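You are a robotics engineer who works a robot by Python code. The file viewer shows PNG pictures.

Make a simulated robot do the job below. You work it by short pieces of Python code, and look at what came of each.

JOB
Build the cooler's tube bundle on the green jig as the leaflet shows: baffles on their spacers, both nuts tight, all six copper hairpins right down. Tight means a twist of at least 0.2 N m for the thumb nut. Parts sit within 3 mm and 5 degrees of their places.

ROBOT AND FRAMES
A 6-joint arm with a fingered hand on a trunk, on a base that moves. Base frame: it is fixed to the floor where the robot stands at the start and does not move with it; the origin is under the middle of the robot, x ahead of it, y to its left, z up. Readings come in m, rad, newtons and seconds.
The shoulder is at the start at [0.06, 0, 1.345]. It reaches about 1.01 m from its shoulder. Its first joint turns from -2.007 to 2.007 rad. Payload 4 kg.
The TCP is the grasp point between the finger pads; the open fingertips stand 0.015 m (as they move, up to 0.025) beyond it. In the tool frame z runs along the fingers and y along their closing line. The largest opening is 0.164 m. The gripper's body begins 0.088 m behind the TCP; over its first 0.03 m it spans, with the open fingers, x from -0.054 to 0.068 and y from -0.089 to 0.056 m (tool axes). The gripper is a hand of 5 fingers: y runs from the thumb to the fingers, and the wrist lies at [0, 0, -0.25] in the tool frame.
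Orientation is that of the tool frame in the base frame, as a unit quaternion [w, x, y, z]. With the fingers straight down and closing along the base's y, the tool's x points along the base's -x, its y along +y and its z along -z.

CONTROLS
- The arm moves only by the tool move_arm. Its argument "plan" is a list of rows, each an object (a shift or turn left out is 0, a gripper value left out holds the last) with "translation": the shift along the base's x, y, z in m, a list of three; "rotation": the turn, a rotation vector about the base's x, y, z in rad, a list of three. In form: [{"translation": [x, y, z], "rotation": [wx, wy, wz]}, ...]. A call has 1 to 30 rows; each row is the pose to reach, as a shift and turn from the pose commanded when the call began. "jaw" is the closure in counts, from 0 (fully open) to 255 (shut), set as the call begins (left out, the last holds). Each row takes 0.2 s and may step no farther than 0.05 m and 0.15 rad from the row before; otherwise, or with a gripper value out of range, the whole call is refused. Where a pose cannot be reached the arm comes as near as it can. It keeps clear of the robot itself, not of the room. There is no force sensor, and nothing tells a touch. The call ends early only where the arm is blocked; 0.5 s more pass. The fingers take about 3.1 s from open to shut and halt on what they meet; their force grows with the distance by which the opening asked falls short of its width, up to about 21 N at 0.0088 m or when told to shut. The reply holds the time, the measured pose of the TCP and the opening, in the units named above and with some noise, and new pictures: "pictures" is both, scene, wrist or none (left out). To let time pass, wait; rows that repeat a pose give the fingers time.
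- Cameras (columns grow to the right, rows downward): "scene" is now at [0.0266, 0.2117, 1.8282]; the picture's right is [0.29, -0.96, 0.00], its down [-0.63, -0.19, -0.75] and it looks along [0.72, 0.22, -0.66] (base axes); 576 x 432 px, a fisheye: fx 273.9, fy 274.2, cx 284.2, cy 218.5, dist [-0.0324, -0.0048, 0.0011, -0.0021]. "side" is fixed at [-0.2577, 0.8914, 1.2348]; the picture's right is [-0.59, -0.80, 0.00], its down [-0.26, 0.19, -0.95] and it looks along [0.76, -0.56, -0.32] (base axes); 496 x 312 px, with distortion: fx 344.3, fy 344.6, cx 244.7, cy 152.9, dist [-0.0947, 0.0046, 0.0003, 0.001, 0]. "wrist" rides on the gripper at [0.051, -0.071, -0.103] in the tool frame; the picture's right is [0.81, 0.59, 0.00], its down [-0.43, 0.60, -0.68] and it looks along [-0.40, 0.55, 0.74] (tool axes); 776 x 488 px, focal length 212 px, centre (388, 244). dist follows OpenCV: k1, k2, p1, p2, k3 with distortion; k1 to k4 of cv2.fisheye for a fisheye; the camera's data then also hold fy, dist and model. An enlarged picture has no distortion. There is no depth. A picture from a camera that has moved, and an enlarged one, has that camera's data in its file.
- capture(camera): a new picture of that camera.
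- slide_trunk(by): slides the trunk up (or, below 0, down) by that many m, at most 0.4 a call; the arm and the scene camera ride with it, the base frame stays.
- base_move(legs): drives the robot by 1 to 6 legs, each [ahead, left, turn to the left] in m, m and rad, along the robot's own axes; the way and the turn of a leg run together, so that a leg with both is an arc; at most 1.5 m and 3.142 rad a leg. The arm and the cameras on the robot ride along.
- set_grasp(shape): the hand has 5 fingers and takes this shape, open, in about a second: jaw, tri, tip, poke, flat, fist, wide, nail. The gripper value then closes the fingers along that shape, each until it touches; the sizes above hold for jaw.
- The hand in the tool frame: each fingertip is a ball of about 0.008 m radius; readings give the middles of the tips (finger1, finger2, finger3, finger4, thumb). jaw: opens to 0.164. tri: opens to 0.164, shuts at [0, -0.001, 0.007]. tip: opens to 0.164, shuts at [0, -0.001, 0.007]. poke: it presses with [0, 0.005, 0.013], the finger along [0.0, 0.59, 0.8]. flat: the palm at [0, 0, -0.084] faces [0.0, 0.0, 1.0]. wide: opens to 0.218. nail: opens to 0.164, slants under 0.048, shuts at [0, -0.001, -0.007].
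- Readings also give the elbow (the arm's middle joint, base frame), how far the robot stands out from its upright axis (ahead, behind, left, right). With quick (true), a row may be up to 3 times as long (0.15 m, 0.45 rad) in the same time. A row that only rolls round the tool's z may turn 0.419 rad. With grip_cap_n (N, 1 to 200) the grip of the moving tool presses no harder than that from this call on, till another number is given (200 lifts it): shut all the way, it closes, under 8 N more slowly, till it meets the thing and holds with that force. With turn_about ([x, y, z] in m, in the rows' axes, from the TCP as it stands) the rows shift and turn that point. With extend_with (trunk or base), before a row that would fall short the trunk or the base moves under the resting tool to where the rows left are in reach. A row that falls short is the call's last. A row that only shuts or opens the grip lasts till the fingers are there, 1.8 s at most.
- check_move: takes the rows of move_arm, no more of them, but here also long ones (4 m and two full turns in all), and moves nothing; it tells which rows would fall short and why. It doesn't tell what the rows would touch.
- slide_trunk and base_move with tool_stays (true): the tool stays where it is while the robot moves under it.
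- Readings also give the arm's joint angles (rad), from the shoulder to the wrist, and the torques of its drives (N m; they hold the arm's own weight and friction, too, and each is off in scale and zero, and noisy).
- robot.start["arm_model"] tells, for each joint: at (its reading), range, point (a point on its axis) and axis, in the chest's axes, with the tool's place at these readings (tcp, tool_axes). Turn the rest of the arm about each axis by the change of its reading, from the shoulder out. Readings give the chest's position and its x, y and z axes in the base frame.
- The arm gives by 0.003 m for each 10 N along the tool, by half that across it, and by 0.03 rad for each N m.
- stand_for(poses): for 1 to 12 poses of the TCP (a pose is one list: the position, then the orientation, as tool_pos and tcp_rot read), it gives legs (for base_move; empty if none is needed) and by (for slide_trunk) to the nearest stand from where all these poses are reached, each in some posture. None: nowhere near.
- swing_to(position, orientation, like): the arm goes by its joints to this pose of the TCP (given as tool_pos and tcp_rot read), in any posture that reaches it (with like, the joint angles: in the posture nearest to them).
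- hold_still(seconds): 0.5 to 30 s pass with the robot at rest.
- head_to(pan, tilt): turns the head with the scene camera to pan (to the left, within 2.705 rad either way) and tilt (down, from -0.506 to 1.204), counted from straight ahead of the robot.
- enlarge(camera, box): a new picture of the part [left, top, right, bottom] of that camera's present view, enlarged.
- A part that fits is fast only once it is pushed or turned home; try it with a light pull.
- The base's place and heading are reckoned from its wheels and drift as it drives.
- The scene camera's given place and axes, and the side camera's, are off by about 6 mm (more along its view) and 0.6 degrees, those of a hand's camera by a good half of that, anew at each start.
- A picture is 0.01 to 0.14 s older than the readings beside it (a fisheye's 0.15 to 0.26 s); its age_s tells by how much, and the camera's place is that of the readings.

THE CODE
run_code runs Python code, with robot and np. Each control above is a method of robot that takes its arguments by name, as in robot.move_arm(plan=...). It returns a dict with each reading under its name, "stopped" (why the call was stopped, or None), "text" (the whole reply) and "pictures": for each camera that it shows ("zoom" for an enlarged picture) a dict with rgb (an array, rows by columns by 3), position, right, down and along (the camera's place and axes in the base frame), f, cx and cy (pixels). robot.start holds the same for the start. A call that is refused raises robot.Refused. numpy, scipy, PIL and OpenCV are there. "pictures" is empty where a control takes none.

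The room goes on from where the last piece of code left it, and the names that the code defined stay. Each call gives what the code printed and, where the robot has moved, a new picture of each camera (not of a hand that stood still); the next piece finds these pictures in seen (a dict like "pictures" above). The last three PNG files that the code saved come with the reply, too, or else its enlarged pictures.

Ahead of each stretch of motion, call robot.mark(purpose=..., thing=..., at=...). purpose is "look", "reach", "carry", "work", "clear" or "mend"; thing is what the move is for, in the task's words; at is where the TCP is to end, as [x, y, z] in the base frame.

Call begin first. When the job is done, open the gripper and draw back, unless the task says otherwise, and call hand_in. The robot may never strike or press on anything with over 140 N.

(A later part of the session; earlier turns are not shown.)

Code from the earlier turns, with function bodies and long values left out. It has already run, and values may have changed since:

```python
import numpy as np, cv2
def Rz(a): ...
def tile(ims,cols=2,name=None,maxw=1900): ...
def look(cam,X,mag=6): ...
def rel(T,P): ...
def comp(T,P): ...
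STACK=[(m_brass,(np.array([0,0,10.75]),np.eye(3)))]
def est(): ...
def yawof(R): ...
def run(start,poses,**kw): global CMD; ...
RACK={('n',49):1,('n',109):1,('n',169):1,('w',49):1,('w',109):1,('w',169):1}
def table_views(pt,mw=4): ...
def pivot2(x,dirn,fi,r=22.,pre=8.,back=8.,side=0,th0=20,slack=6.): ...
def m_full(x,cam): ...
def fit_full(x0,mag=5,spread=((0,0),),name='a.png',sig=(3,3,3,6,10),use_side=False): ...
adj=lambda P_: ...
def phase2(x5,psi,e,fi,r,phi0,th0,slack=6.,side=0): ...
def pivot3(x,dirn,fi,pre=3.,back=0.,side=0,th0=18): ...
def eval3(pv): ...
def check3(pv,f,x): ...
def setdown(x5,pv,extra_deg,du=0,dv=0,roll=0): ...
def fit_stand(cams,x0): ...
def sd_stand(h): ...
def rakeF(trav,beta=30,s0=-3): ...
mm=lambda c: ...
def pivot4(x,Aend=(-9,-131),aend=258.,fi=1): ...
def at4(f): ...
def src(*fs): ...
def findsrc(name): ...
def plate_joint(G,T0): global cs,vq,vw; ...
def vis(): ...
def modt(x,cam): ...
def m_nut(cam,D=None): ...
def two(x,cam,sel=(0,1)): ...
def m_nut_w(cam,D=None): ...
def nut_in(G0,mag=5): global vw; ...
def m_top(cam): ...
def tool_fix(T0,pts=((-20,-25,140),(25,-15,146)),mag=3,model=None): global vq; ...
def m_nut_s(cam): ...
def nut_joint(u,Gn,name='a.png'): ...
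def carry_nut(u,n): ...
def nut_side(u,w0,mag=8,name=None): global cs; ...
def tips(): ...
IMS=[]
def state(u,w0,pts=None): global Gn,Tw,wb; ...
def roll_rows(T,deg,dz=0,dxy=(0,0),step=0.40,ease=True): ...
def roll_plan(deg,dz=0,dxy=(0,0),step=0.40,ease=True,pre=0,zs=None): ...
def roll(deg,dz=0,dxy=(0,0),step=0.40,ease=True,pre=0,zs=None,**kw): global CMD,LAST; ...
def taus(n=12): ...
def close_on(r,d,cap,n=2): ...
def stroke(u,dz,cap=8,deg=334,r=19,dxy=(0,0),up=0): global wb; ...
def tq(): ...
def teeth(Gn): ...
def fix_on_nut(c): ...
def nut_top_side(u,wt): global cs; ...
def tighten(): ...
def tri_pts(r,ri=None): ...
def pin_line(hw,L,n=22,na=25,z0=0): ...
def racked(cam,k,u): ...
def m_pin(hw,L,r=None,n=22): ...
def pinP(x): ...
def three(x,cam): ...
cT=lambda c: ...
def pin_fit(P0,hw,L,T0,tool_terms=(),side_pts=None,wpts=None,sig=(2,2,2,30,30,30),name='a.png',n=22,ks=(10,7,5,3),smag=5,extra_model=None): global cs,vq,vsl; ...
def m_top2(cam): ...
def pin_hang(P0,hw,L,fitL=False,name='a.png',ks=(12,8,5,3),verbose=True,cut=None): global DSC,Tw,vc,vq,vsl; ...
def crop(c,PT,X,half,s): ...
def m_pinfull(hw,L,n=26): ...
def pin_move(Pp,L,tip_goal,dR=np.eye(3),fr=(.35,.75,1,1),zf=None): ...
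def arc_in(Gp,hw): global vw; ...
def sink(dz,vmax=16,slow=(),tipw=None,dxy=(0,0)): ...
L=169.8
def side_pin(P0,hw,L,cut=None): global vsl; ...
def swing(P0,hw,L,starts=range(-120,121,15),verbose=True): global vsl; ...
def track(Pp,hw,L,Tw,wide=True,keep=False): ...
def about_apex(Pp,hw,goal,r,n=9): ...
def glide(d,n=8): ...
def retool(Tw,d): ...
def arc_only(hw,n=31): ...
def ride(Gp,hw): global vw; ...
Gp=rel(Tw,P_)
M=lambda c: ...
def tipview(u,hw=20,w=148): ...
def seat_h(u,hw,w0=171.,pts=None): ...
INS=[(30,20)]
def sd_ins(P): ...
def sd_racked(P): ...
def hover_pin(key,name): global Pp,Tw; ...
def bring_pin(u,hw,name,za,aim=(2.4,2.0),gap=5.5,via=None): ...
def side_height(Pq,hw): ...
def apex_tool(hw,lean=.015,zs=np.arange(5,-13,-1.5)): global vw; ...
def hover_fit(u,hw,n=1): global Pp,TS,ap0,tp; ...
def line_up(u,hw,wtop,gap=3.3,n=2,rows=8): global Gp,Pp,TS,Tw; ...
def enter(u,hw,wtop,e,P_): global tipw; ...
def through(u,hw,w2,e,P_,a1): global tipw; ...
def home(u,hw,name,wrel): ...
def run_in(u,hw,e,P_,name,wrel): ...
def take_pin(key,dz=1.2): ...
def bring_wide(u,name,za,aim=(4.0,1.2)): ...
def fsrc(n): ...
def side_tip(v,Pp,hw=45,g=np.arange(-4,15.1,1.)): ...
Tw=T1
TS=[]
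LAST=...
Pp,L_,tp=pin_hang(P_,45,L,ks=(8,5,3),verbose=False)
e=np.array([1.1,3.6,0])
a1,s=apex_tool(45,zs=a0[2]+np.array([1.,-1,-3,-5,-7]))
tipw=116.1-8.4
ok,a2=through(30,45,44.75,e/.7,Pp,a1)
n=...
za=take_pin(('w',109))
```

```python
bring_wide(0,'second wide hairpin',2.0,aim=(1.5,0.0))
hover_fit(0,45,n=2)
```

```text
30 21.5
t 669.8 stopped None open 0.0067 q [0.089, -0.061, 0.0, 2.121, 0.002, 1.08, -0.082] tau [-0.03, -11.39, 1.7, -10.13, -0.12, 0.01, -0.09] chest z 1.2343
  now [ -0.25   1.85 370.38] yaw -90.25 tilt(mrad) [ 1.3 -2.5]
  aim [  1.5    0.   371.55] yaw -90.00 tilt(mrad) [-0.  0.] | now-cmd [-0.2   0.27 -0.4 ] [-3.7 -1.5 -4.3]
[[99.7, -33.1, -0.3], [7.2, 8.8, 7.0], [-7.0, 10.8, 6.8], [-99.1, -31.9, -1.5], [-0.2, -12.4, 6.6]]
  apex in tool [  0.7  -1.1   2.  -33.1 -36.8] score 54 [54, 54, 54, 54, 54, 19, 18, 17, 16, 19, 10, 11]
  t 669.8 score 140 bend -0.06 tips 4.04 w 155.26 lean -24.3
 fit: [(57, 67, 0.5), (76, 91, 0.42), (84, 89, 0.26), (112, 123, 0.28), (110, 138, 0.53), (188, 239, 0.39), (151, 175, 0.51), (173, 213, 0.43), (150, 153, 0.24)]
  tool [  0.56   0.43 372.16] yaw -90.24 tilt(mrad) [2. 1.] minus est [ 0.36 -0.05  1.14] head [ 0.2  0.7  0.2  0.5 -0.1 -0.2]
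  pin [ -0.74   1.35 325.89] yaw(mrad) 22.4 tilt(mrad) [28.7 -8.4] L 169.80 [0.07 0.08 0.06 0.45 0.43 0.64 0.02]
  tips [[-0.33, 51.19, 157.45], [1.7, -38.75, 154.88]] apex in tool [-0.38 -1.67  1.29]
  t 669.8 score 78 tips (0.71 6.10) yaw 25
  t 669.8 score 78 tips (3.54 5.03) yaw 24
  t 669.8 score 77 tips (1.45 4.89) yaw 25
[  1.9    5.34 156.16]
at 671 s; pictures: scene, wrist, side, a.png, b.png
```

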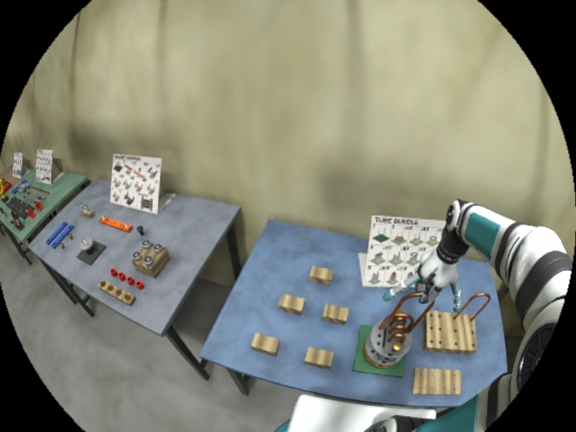

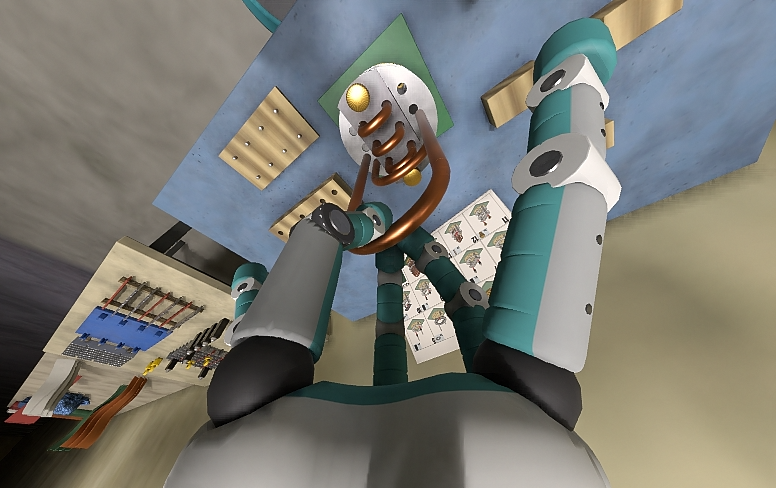

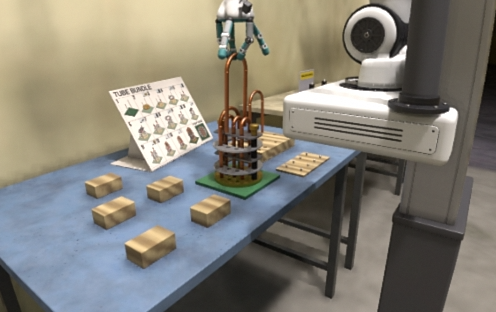

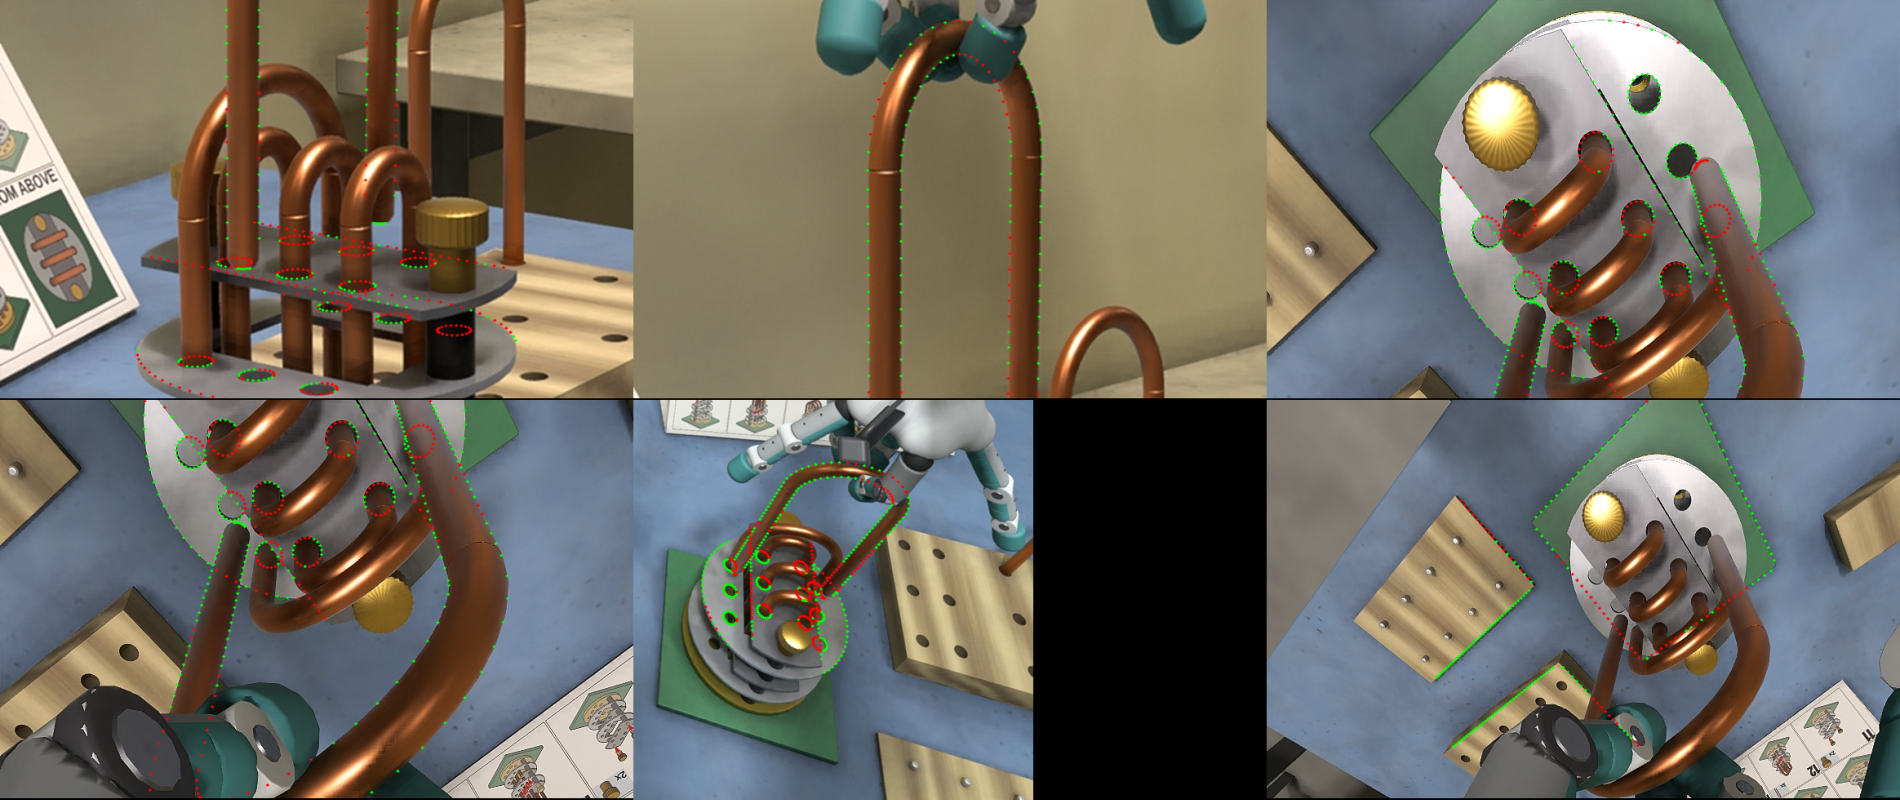

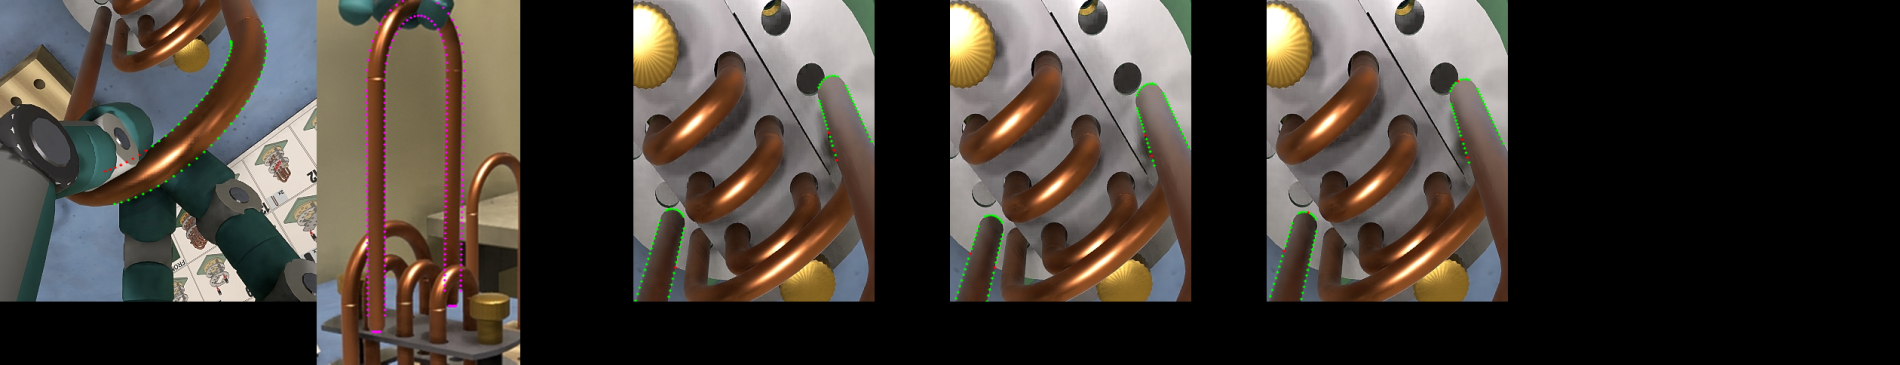

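```python
def line_up(u,hw,wtop,gap=3.8,n=3,rows=9):
    global Pp,Tw,TS,Gp
    tm=np.mean(TS+[tp.mean(0)],0);S=STACK[-2][1];goal=np.array([u+S[0][0],S[0][1]*.7,wtop+gap]);d=goal-tm;y=-yawof(Pp[1]);print('shift',np.round(d,2),'yaw',round(y*1e3))
    T=est();f=lambda s:s-np.sin(2*np.pi*s)/(2*np.pi);R=Rz(y);ps=[]
    for i in range(rows):
        a=min(1,(i+1)/4);b=f((i+1)/rows);ps.append((tm+d*(a,a,b)+Rz(y*a)@(T[0]-tm),Rz(y*a)@T[1]))
    run(T,ps);assert LAST['stopped'] is None
    Gp=rel(Tw,Pp);Tw=retool((tm+R@(Tw[0]-tm),R@Tw[1]),d);Pp=comp(Tw,Gp);TS=[]
    for k in range(n):
        if k: robot.hold_still(seconds=0.5+.07*k)
        P_,t=track(Pp,hw,L,Tw,wide=True);TS.append(t)
    e=np.mean(TS,0)-goal;print('off',np.round(e,2));vs=look('side',[(u,0,wtop+5)],7)
    tile(IMS[-n:]+[cv2.resize(vs[0]['rgb'],None,fx=1.28,fy=1.28)],4,'b.png');return e,P_
e,P_=line_up(0,45,112.75)
Pp,L_,tp=pin_hang(P_,45,L,ks=(8,5,3),verbose=False)
```

```text
shift [ -1.84  -5.48 -39.61] yaw -22
t 673.2 stopped None open 0.0074 q [0.103, -0.01, 0.0, 2.178, 0.0, 0.972, -0.079] tau [-0.74, -11.74, 1.58, -9.03, -0.14, 0.0, -0.02] chest z 1.2343
  now [ -2.35  -5.39 329.97] yaw -91.31 tilt(mrad) [-1.5 -1.7]
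  aim [ -1.75  -4.97 331.41] yaw -91.29 tilt(mrad) [-0.  0.] | now-cmd [-0.36 -1.52 -1.19] [-6.5 -0.6 -0.5]
  t 673.2 score 71 tips (-0.45 -5.00) yaw 7
  t 673.2 score 71 tips (-1.87 -4.98) yaw 7
  t 673.2 score 71 tips (0.09 -3.86) yaw 6
off [-0.5  -4.7  -0.86]
  tool [ -1.1   -5.98 331.67] yaw -91.25 tilt(mrad) [1.1 2. ] minus est [ 0.63 -0.99  0.25] head [-1.8 -0.4  1.  -0.9  1.4 -0.9]
  pin [ -2.29  -5.51 286.  ] yaw(mrad) 14.7 tilt(mrad) [10.5 -9.4] L 169.80 [0.07 0.07 0.08 0.45 0.46 0.71 0.02]
  tips [[-1.37, 41.26, 116.68], [-0.04, -48.72, 115.75]] apex in tool [-0.04 -1.61  0.69]
at 674 s; pictures: scene, wrist, side, b.png, a.png
```

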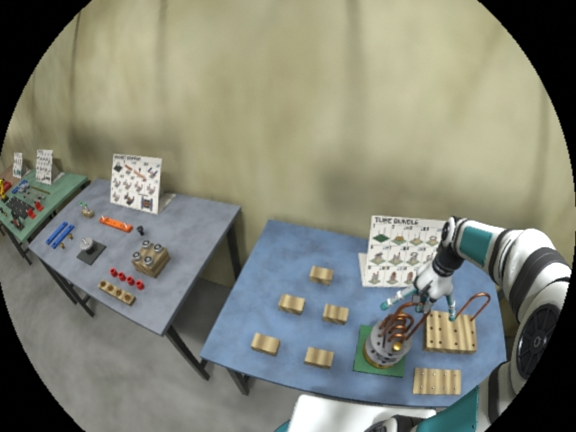

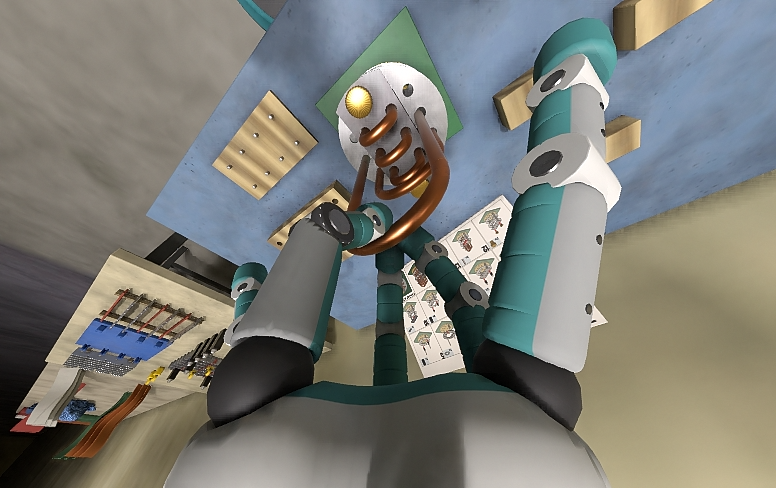

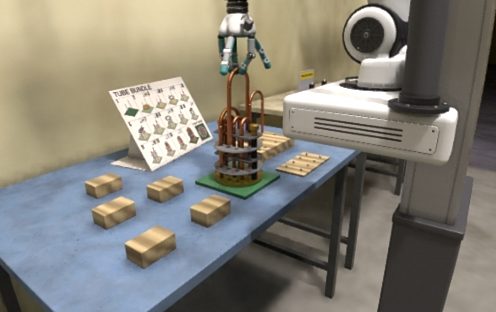

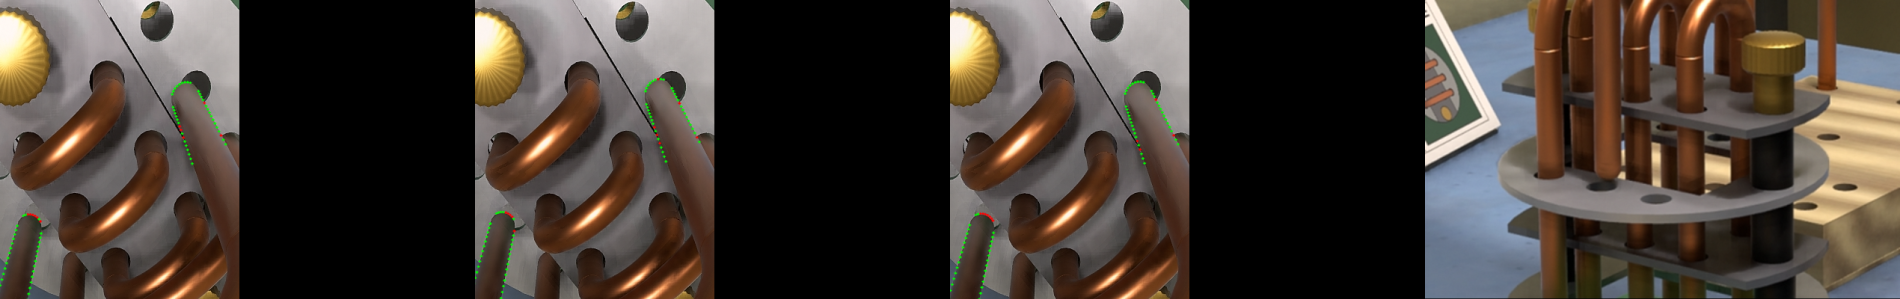

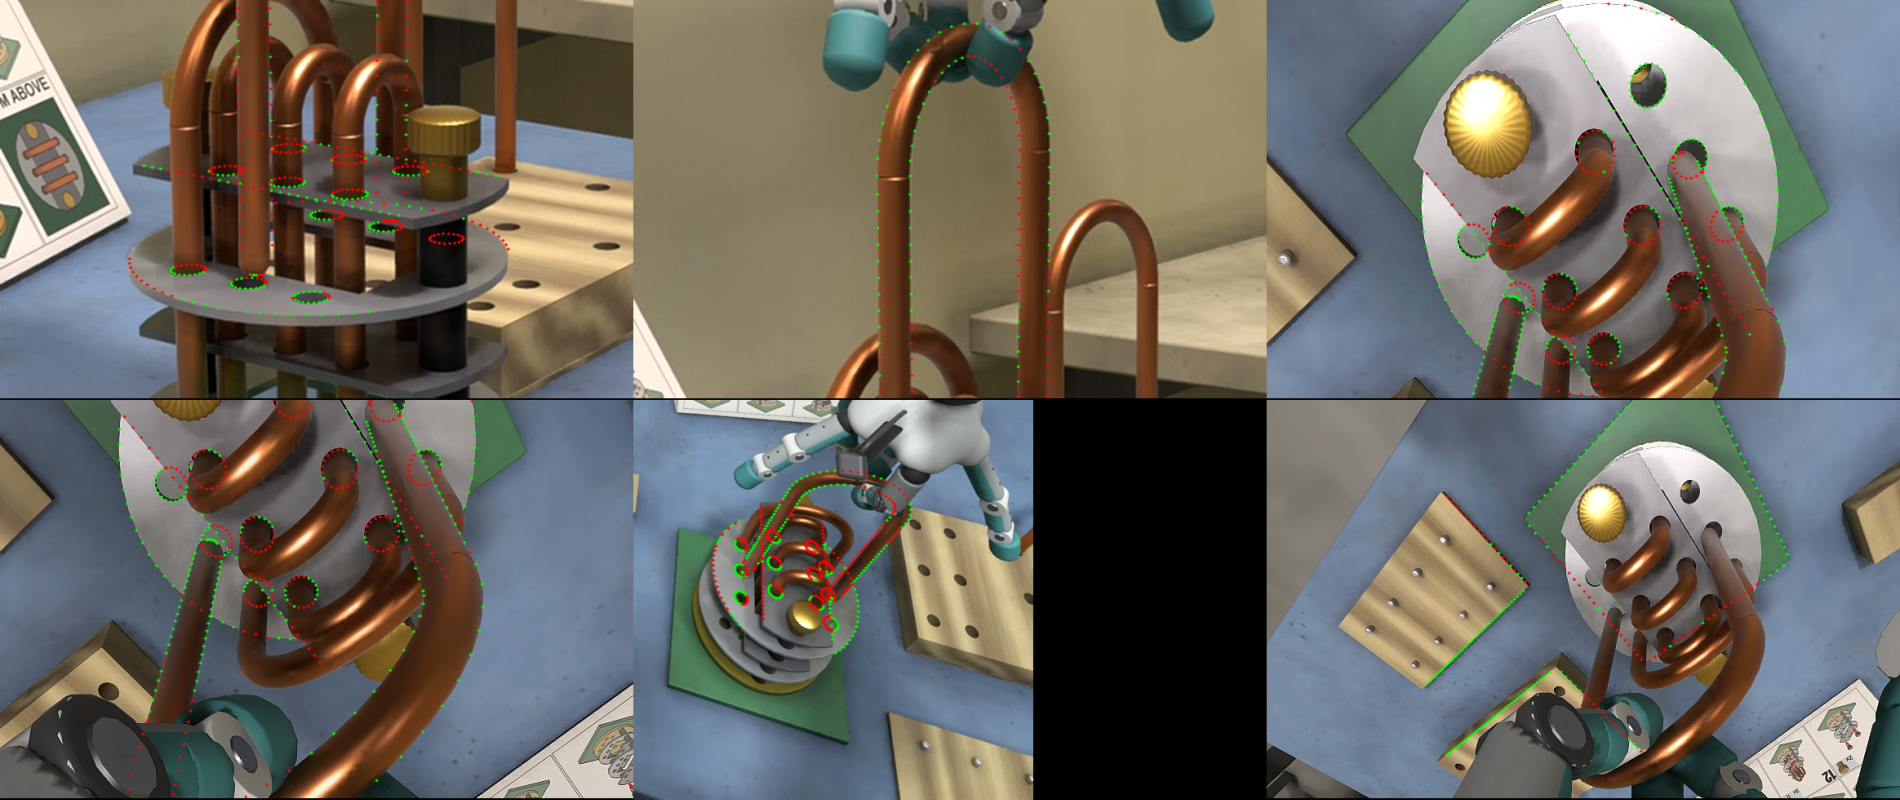

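```python
def dip(u,e,y,tw):
    global tipw
    a0,s=apex_tool(45,zs=np.arange(3.5,-4,-1.5));T=est();dz=tw-112.75+5;g=tw-112.75;tm=np.array([u,0,0])+e
    zs=[g*.06,g*.15,g*.27,g*.48,g*.48+(dz-g*.48)*.38,g*.48+(dz-g*.48)*.8,dz]
    run(T,[(tm-e*a+Rz(y*a)@(T[0]-tm)-(0,0,z),Rz(y*a)@T[1]) for a,z in zip((.25,.5,.75,1,1,1,1),zs)]);assert LAST['stopped'] is None
    a1,s=apex_tool(45,zs=a0[2]+np.array([1.,-1,-3,-5,-7]));tipw=tw-dz
    vs=look('side',[(u,0,112)],7);vq=look('wrist',[(u,0,130)],4)
    tile([IMS[-2],IMS[-1],cv2.resize(vs[0]['rgb'],None,fx=1.55,fy=1.55),vq[0]['rgb']],2,'a.png');return a0,a1
e=np.array([-.6,-4.55,0]);a0,a1=dip(0,e,-.010,116.1)
```

```text
apex in tool [  0.   -1.    1.6 -40.6 -41.7] score 54 [54, 54, 54, 54, 19]
t 676.0 stopped None open 0.007 q [0.091, -0.002, 0.0, 2.189, 0.0, 0.955, -0.058] tau [0.01, -12.63, 1.62, -9.17, -0.16, 0.03, -0.1] chest z 1.2343
  now [ -2.92  -0.56 322.17] yaw -91.93 tilt(mrad) [-1.5  1.1]
  aim [ -1.14  -0.42 323.07] yaw -91.86 tilt(mrad) [-0.  0.] | now-cmd [-1.52 -1.25 -0.64] [-6.5  2.3 -1.2]
  apex in tool [ -0.2  -1.2   1.4 -41.5 -34.3] score 53 [52, 53, 53, 18, 19]
at 676 s; pictures: scene, wrist, side, a.png
```

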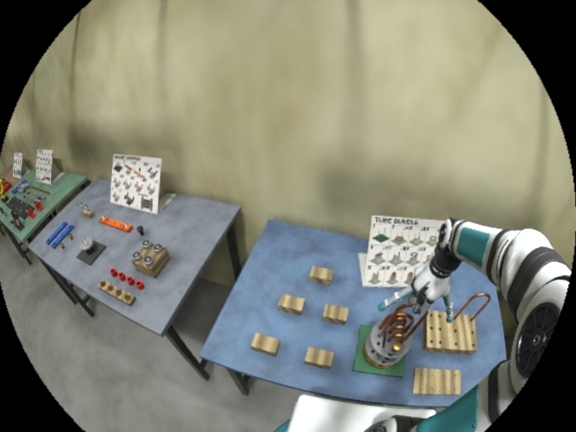

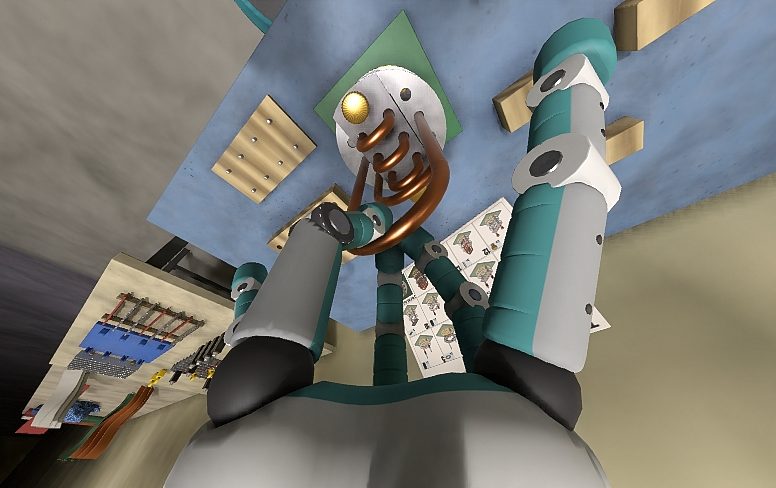

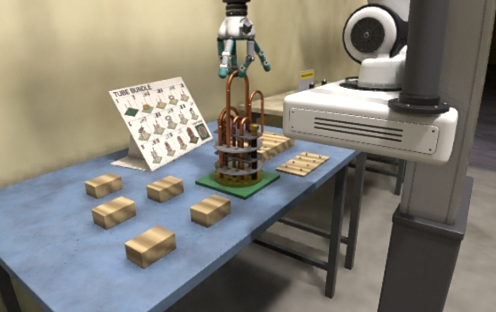

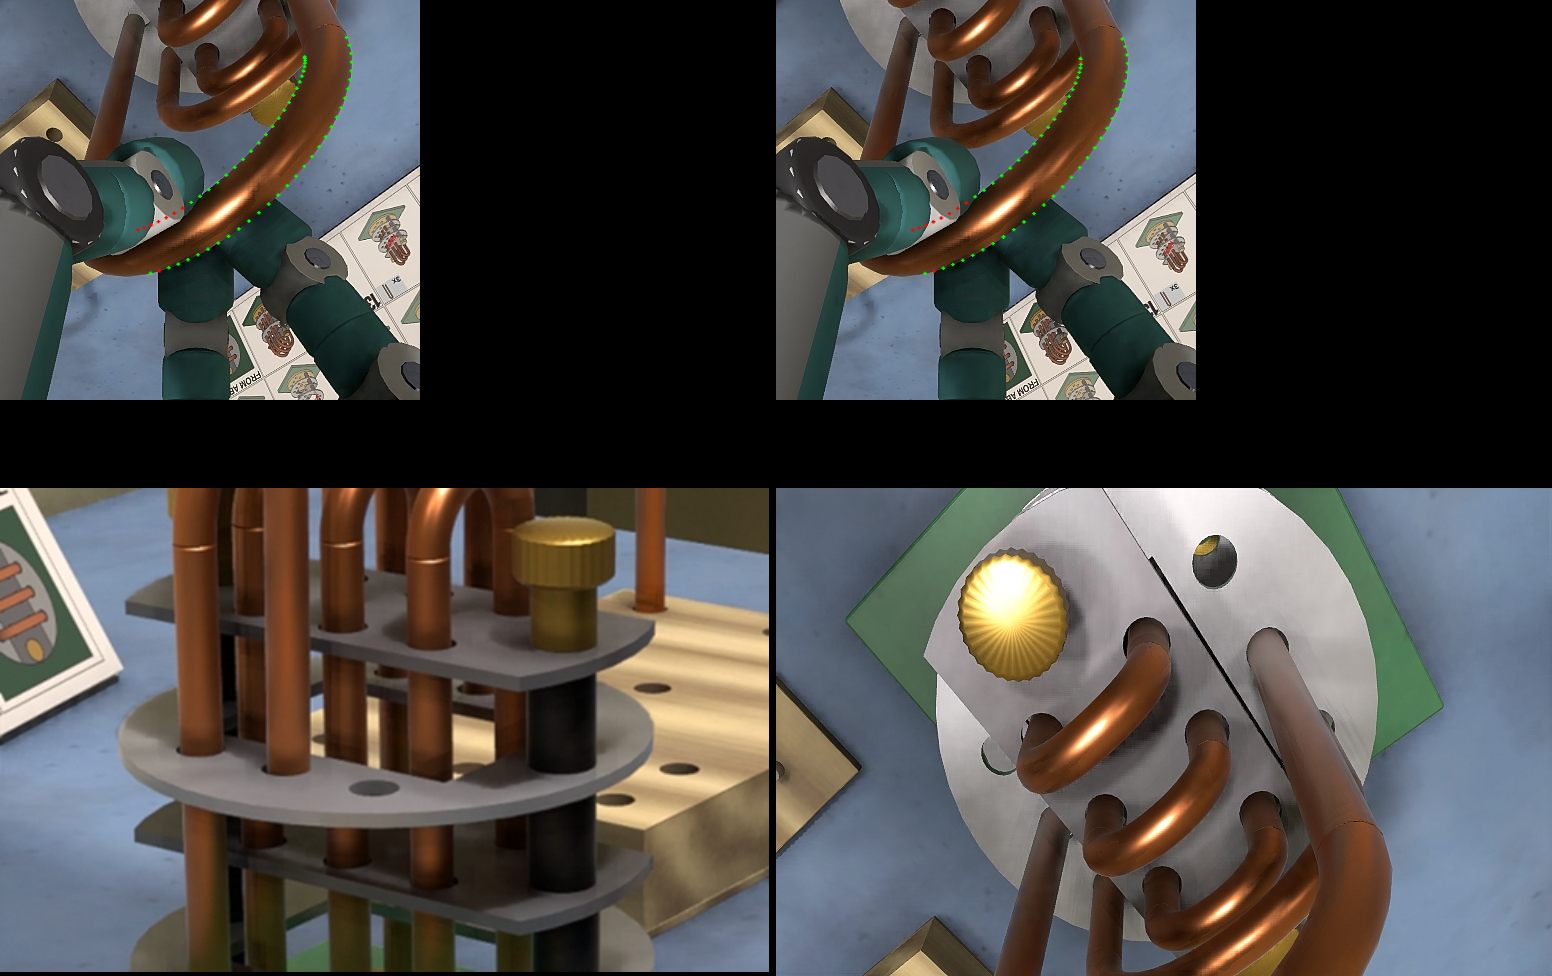

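```python
ok,a2=through(0,45,44.75,e/.7,Pp,a1);n=2
if ok: h=home(0,45,'second wide hairpin',225.0);n=3
tile(IMS[-n:],3,'a.png');
```

```text
bend shift [1.81 1.18]
t 678.3 stopped None open 0.0075 q [0.087, 0.131, 0.0, 2.246, -0.002, 0.763, -0.052] tau [-0.7, -13.88, 1.58, -7.76, -0.25, -0.01, -0.04] chest z 1.2343
  now [ -0.18   1.27 250.77] yaw -91.85 tilt(mrad) [-1.   0.8]
  aim [  0.66   0.77 252.06] yaw -91.86 tilt(mrad) [-0.  0.] | now-cmd [-0.48 -0.63 -0.93] [-5.9  1.7  0. ]
  apex in tool [  0.3  -2.    0.1 -19.1 -25.3] score 48 [47, 48, 21, 15, 17, 23]
through True
t 680.3 stopped None open 0.0075 q [0.086, 0.192, 0.0, 2.257, -0.002, 0.691, -0.051] tau [-0.92, -14.84, 1.78, -7.19, -0.18, -0.01, -0.05] chest z 1.2343
  now [  1.38   2.08 223.81] yaw -91.95 tilt(mrad) [-3.2  0.5]
  aim [  0.66   0.77 225.  ] yaw -91.86 tilt(mrad) [-0.  0.] | now-cmd [ 0.94  0.11 -0.84] [-8.2  1.7 -1.8]
t 683.0 stopped None open 0.0196 q [0.087, 0.194, 0.0, 2.257, -0.002, 0.689, -0.052] tau [-0.42, -13.82, 1.84, -7.02, -0.21, 0.08, -0.05] chest z 1.2343
  tips [[110.8, -35.6, -7.7], [9.8, 13.8, 7.6], [-9.6, 14.1, 7.9], [-111.4, -37.1, -10.1], [-0.1, -17.4, 6.1]] r [116.4  16.9  17.1 117.4  17.4]
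  arc centre w 170.63 sideways -0.34 score 44 [44, 44, 44, 43, 32, 20, 20, 19, 19]
at 683 s; pictures: scene, wrist, side, a.png
```

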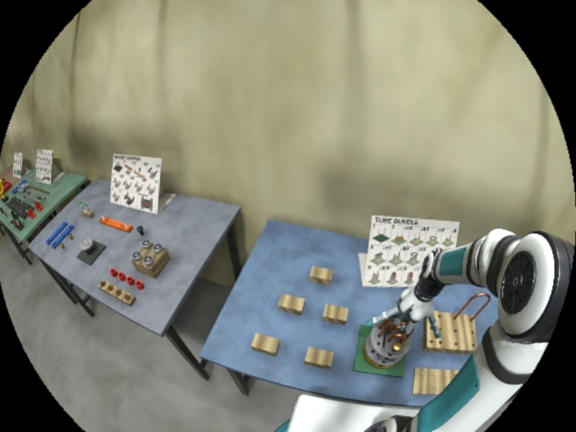

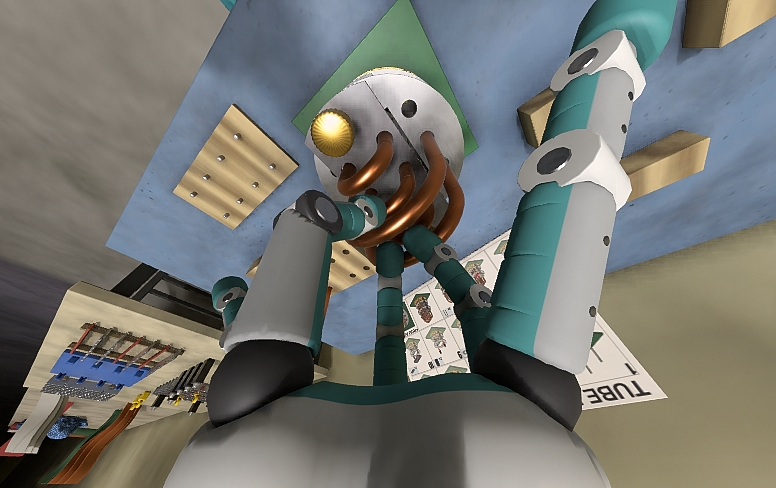

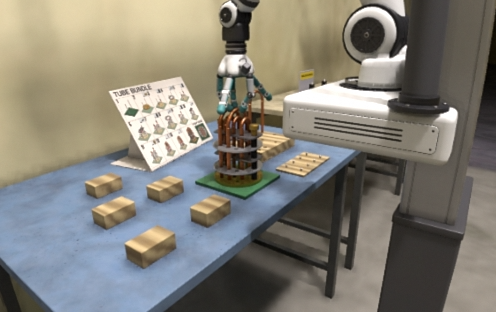

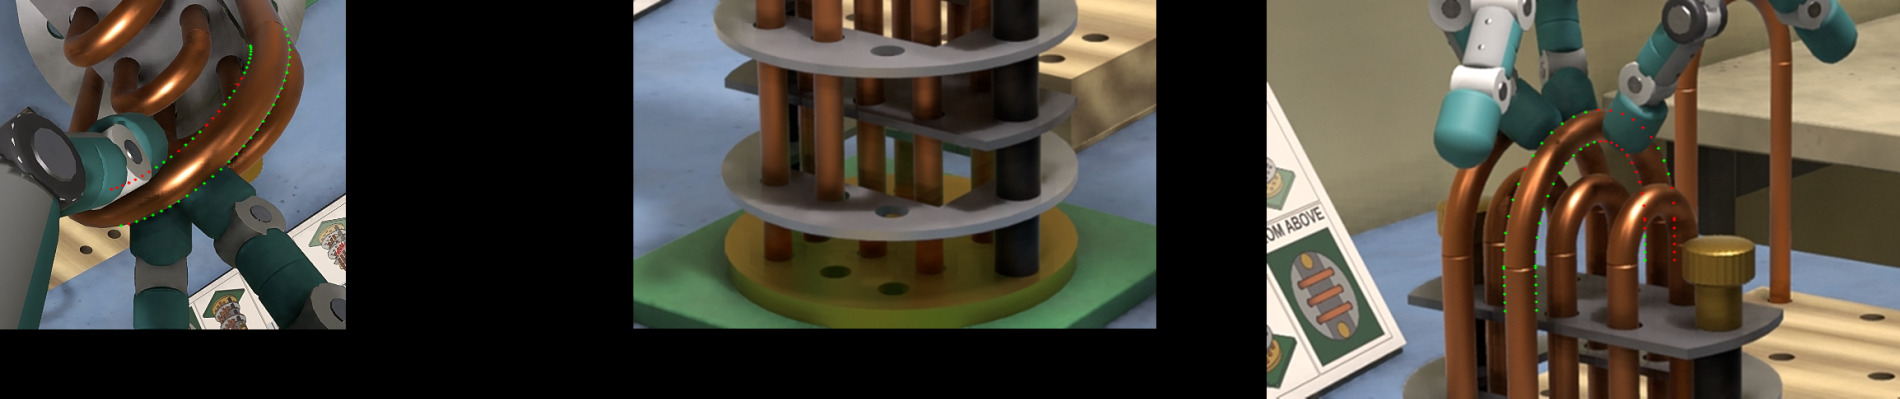

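```python
INS.append((0,45))
exec(fsrc('hover_pin').replace('def hover_pin','def hover_pin2').replace('jaw=jaw_for(22),grip_cap_n=200','grip_cap_n=200'))
exec(fsrc('take_pin').replace('def take_pin','def take_pin2').replace('v=11,rad=4)','v=11,rad=4,jaw=jaw_for(22))'))
hover_pin2(('w',169),'third wide hairpin')
```

```text
clearance (np.float64(13.5), 'racked', 'f2.2')
t 686.9 stopped None open 0.0196 q [0.6, 0.874, 0.0, 1.126, 0.003, 1.138, -0.597] tau [-0.66, -27.58, 1.79, -9.18, -0.27, -0.03, -0.06] chest z 1.2339
  now [ 171.15 -348.34  233.26] yaw -90.23 tilt(mrad) [ 3.2 -0.8]
  aim [ 171.2 -350.3  233.6] yaw -90.00 tilt(mrad) [0. 0.] | now-cmd [ 0.19  0.86 -0.09] [-1.8  0.2 -4.1]
 fit: [(113, 122, 0.32), (73, 79, 0.3), (96, 100, 0.21), (11, 11, 0.03)]
  pin [ 170.48 -350.85  162.73] yaw(mrad) 0.5 tilt(mrad) [-2.5 -1.1] [0.15 0.23 0.11 1.27 1.09 1.33]
  tool [ 173.33 -349.49  234.89] yaw -90.10 tilt(mrad) [-0.3 -4.5] apex in tool [-1.24 -3.02 27.14]
at 687 s; pictures: scene, wrist, side, a.png
```

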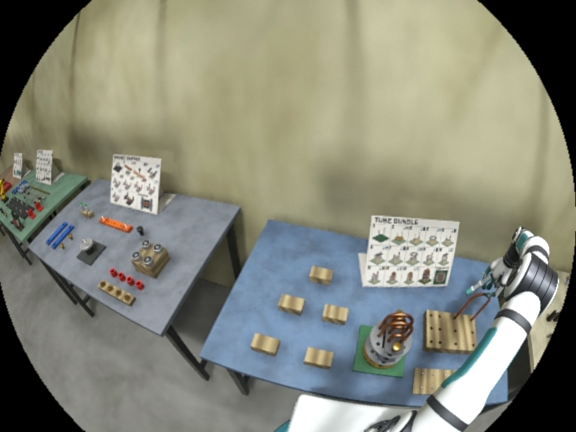

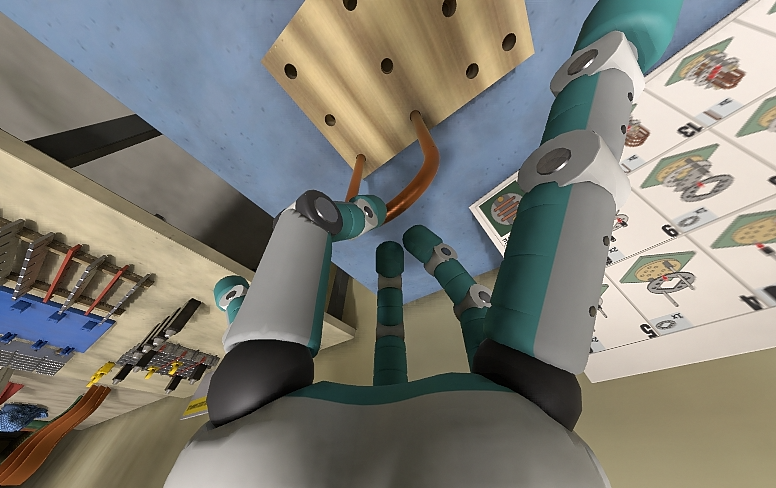

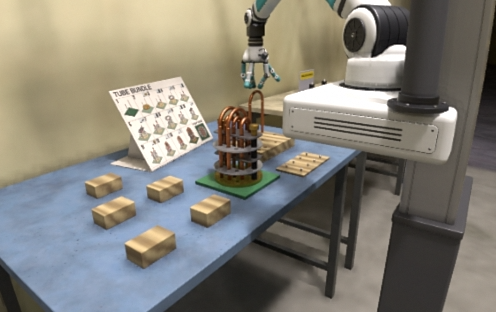

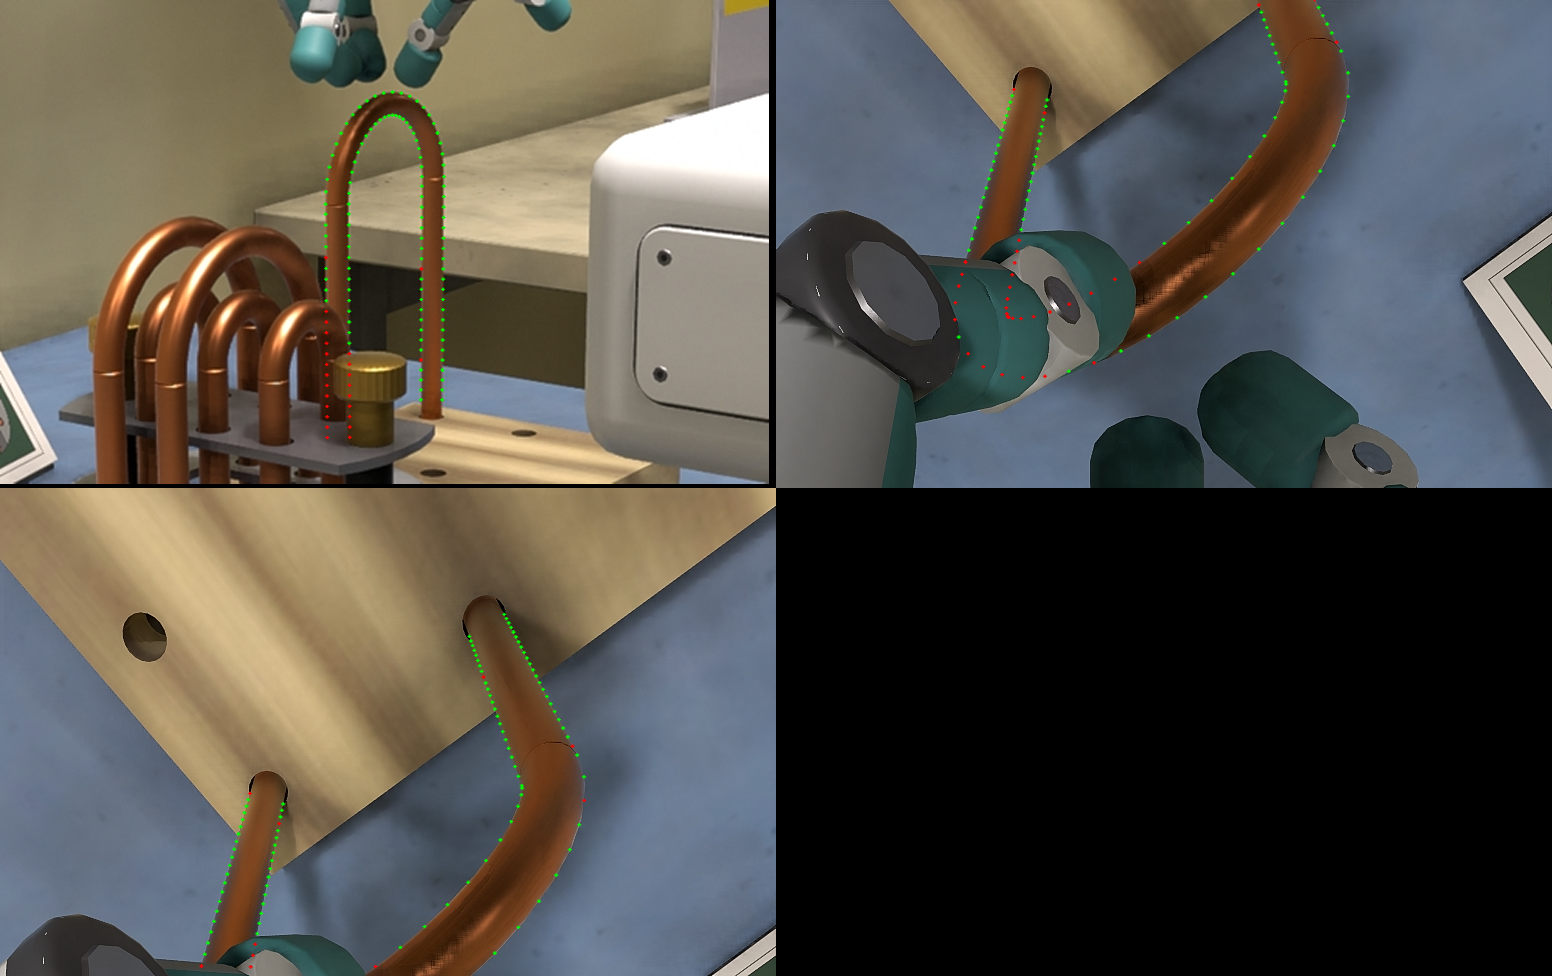

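```python
za=take_pin2(('w',169),dz=1.6);print(za)
```

```text
t 688.2 stopped None open 0.0279 q [0.604, 0.902, 0.0, 1.145, 0.003, 1.093, -0.6] tau [-0.05, -27.89, 1.5, -9.15, -0.24, -0.02, -0.05] chest z 1.234
  now [ 168.54 -349.94  207.61] yaw -90.10 tilt(mrad) [ 3.4 -0.1]
  aim [ 171.43 -350.73  209.33] yaw -90.00 tilt(mrad) [-0.  0.] | now-cmd [-0.52  0.51 -0.19] [-1.6  0.9 -1.8]
  apex in tool [  0.2  -0.2   1.8  -0.9 -12.2] score 60 [21, 59, 59, 59, 60, 20, 17]
t 689.7 stopped None open 0.0093 q [0.604, 0.902, 0.0, 1.145, 0.003, 1.093, -0.6] tau [-0.45, -28.8, 1.81, -9.82, -0.19, 0.07, -0.07] chest z 1.2339
  tips [[105.6, -34.7, -4.3], [7.1, 9.4, 5.9], [-7.3, 9.4, 7.1], [-103.2, -34.4, -2.0], [0.9, -12.7, 6.2]] r [111.2  11.8  11.9 108.8  12.7]
  apex in tool [ -0.3  -1.3   2.1 -11.8 -14. ] score 53 [53, 53, 53, 36, 32, 16, 21, 10]
2.1450077041522584
at 690 s; pictures: scene, wrist, side, c.png
```

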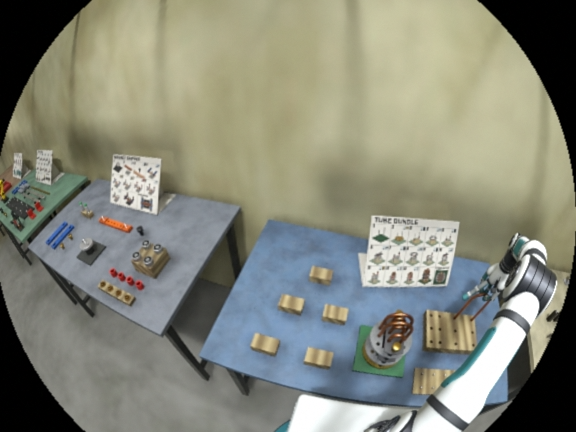

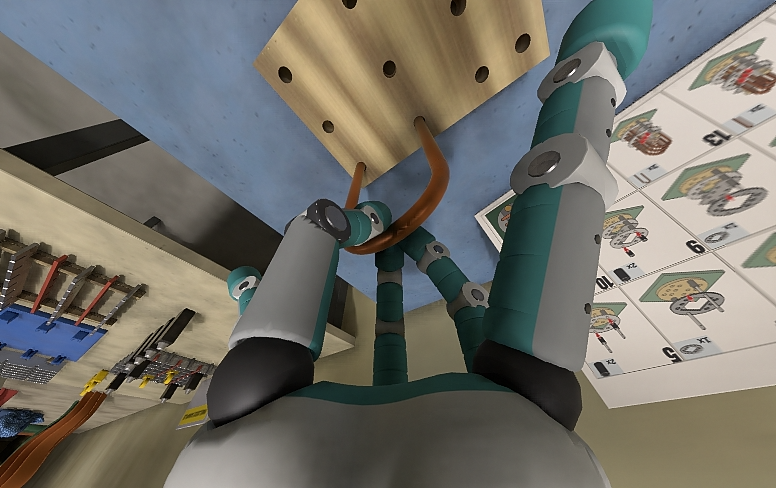

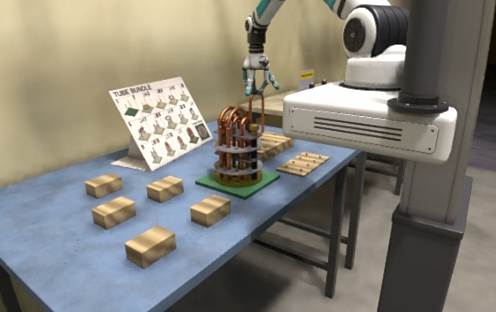

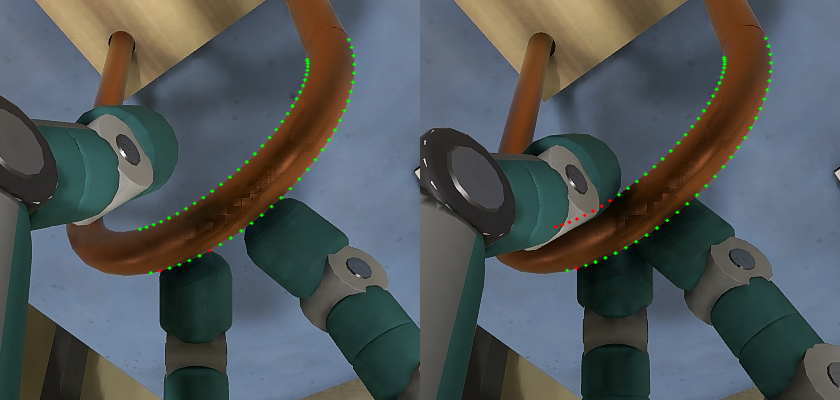

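```python
bring_wide(-30,'third wide hairpin',1.8,aim=(1.0,0.0))
hover_fit(-30,45,n=2)
```

```text
30 23.5
t 696.9 stopped None open 0.0085 q [0.096, -0.145, 0.0, 2.208, 0.003, 1.077, -0.093] tau [0.1, -9.9, 1.55, -9.95, -0.18, 0.01, -0.08] chest z 1.2348
  now [-30.91   0.29 370.77] yaw -90.26 tilt(mrad) [ 1.4 -1. ]
  aim [-29.     0.   371.35] yaw -90.00 tilt(mrad) [-0. -0.] | now-cmd [-0.37 -1.17  0.19] [-3.6  0.1 -4.6]
[[101.2, -32.7, -0.6], [7.1, 9.4, 5.9], [-7.1, 7.8, 6.0], [-106.5, -34.5, -3.9], [0.3, -12.9, 6.7]]
  apex in tool [ -0.6  -1.8   1.7 -57.3  -2.1] score 52 [50, 52, 52, 52, 47, 32, 19, 19, 19, 19, 12, 12]
  t 696.9 score 147 bend -1.69 tips 2.66 w 156.61 lean -25.7
 fit: [(22, 50, 1.02), (79, 93, 0.53), (75, 96, 0.44), (107, 134, 0.38), (72, 104, 0.75), (146, 185, 0.4), (128, 155, 0.35), (147, 189, 0.58), (158, 164, 0.3)]
  tool [-30.33   0.59 371.45] yaw -90.16 tilt(mrad) [1.6 0.1] minus est [-0.03  0.28  0.63] head [ 1.4  1.7 -1.4  2.1 -1.4  0.6]
  pin [-32.08   0.27 326.48] yaw(mrad) -10.1 tilt(mrad) [ -6.6 -27. ] L 169.80 [0.08 0.09 0.08 0.5  0.44 0.72 0.02]
  tips [[-27.03, 44.15, 156.46], [-27.95, -45.85, 157.03]] apex in tool [-0.02 -2.96 -0.02]
  t 696.9 score 78 tips (-26.94 -1.19) yaw -15
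  t 696.9 score 70 tips (-29.23 0.04) yaw -14
  t 696.9 score 78 tips (-26.63 1.49) yaw -15
[-27.6    0.11 156.75]
at 698 s; pictures: scene, wrist, side, a.png, b.png
```

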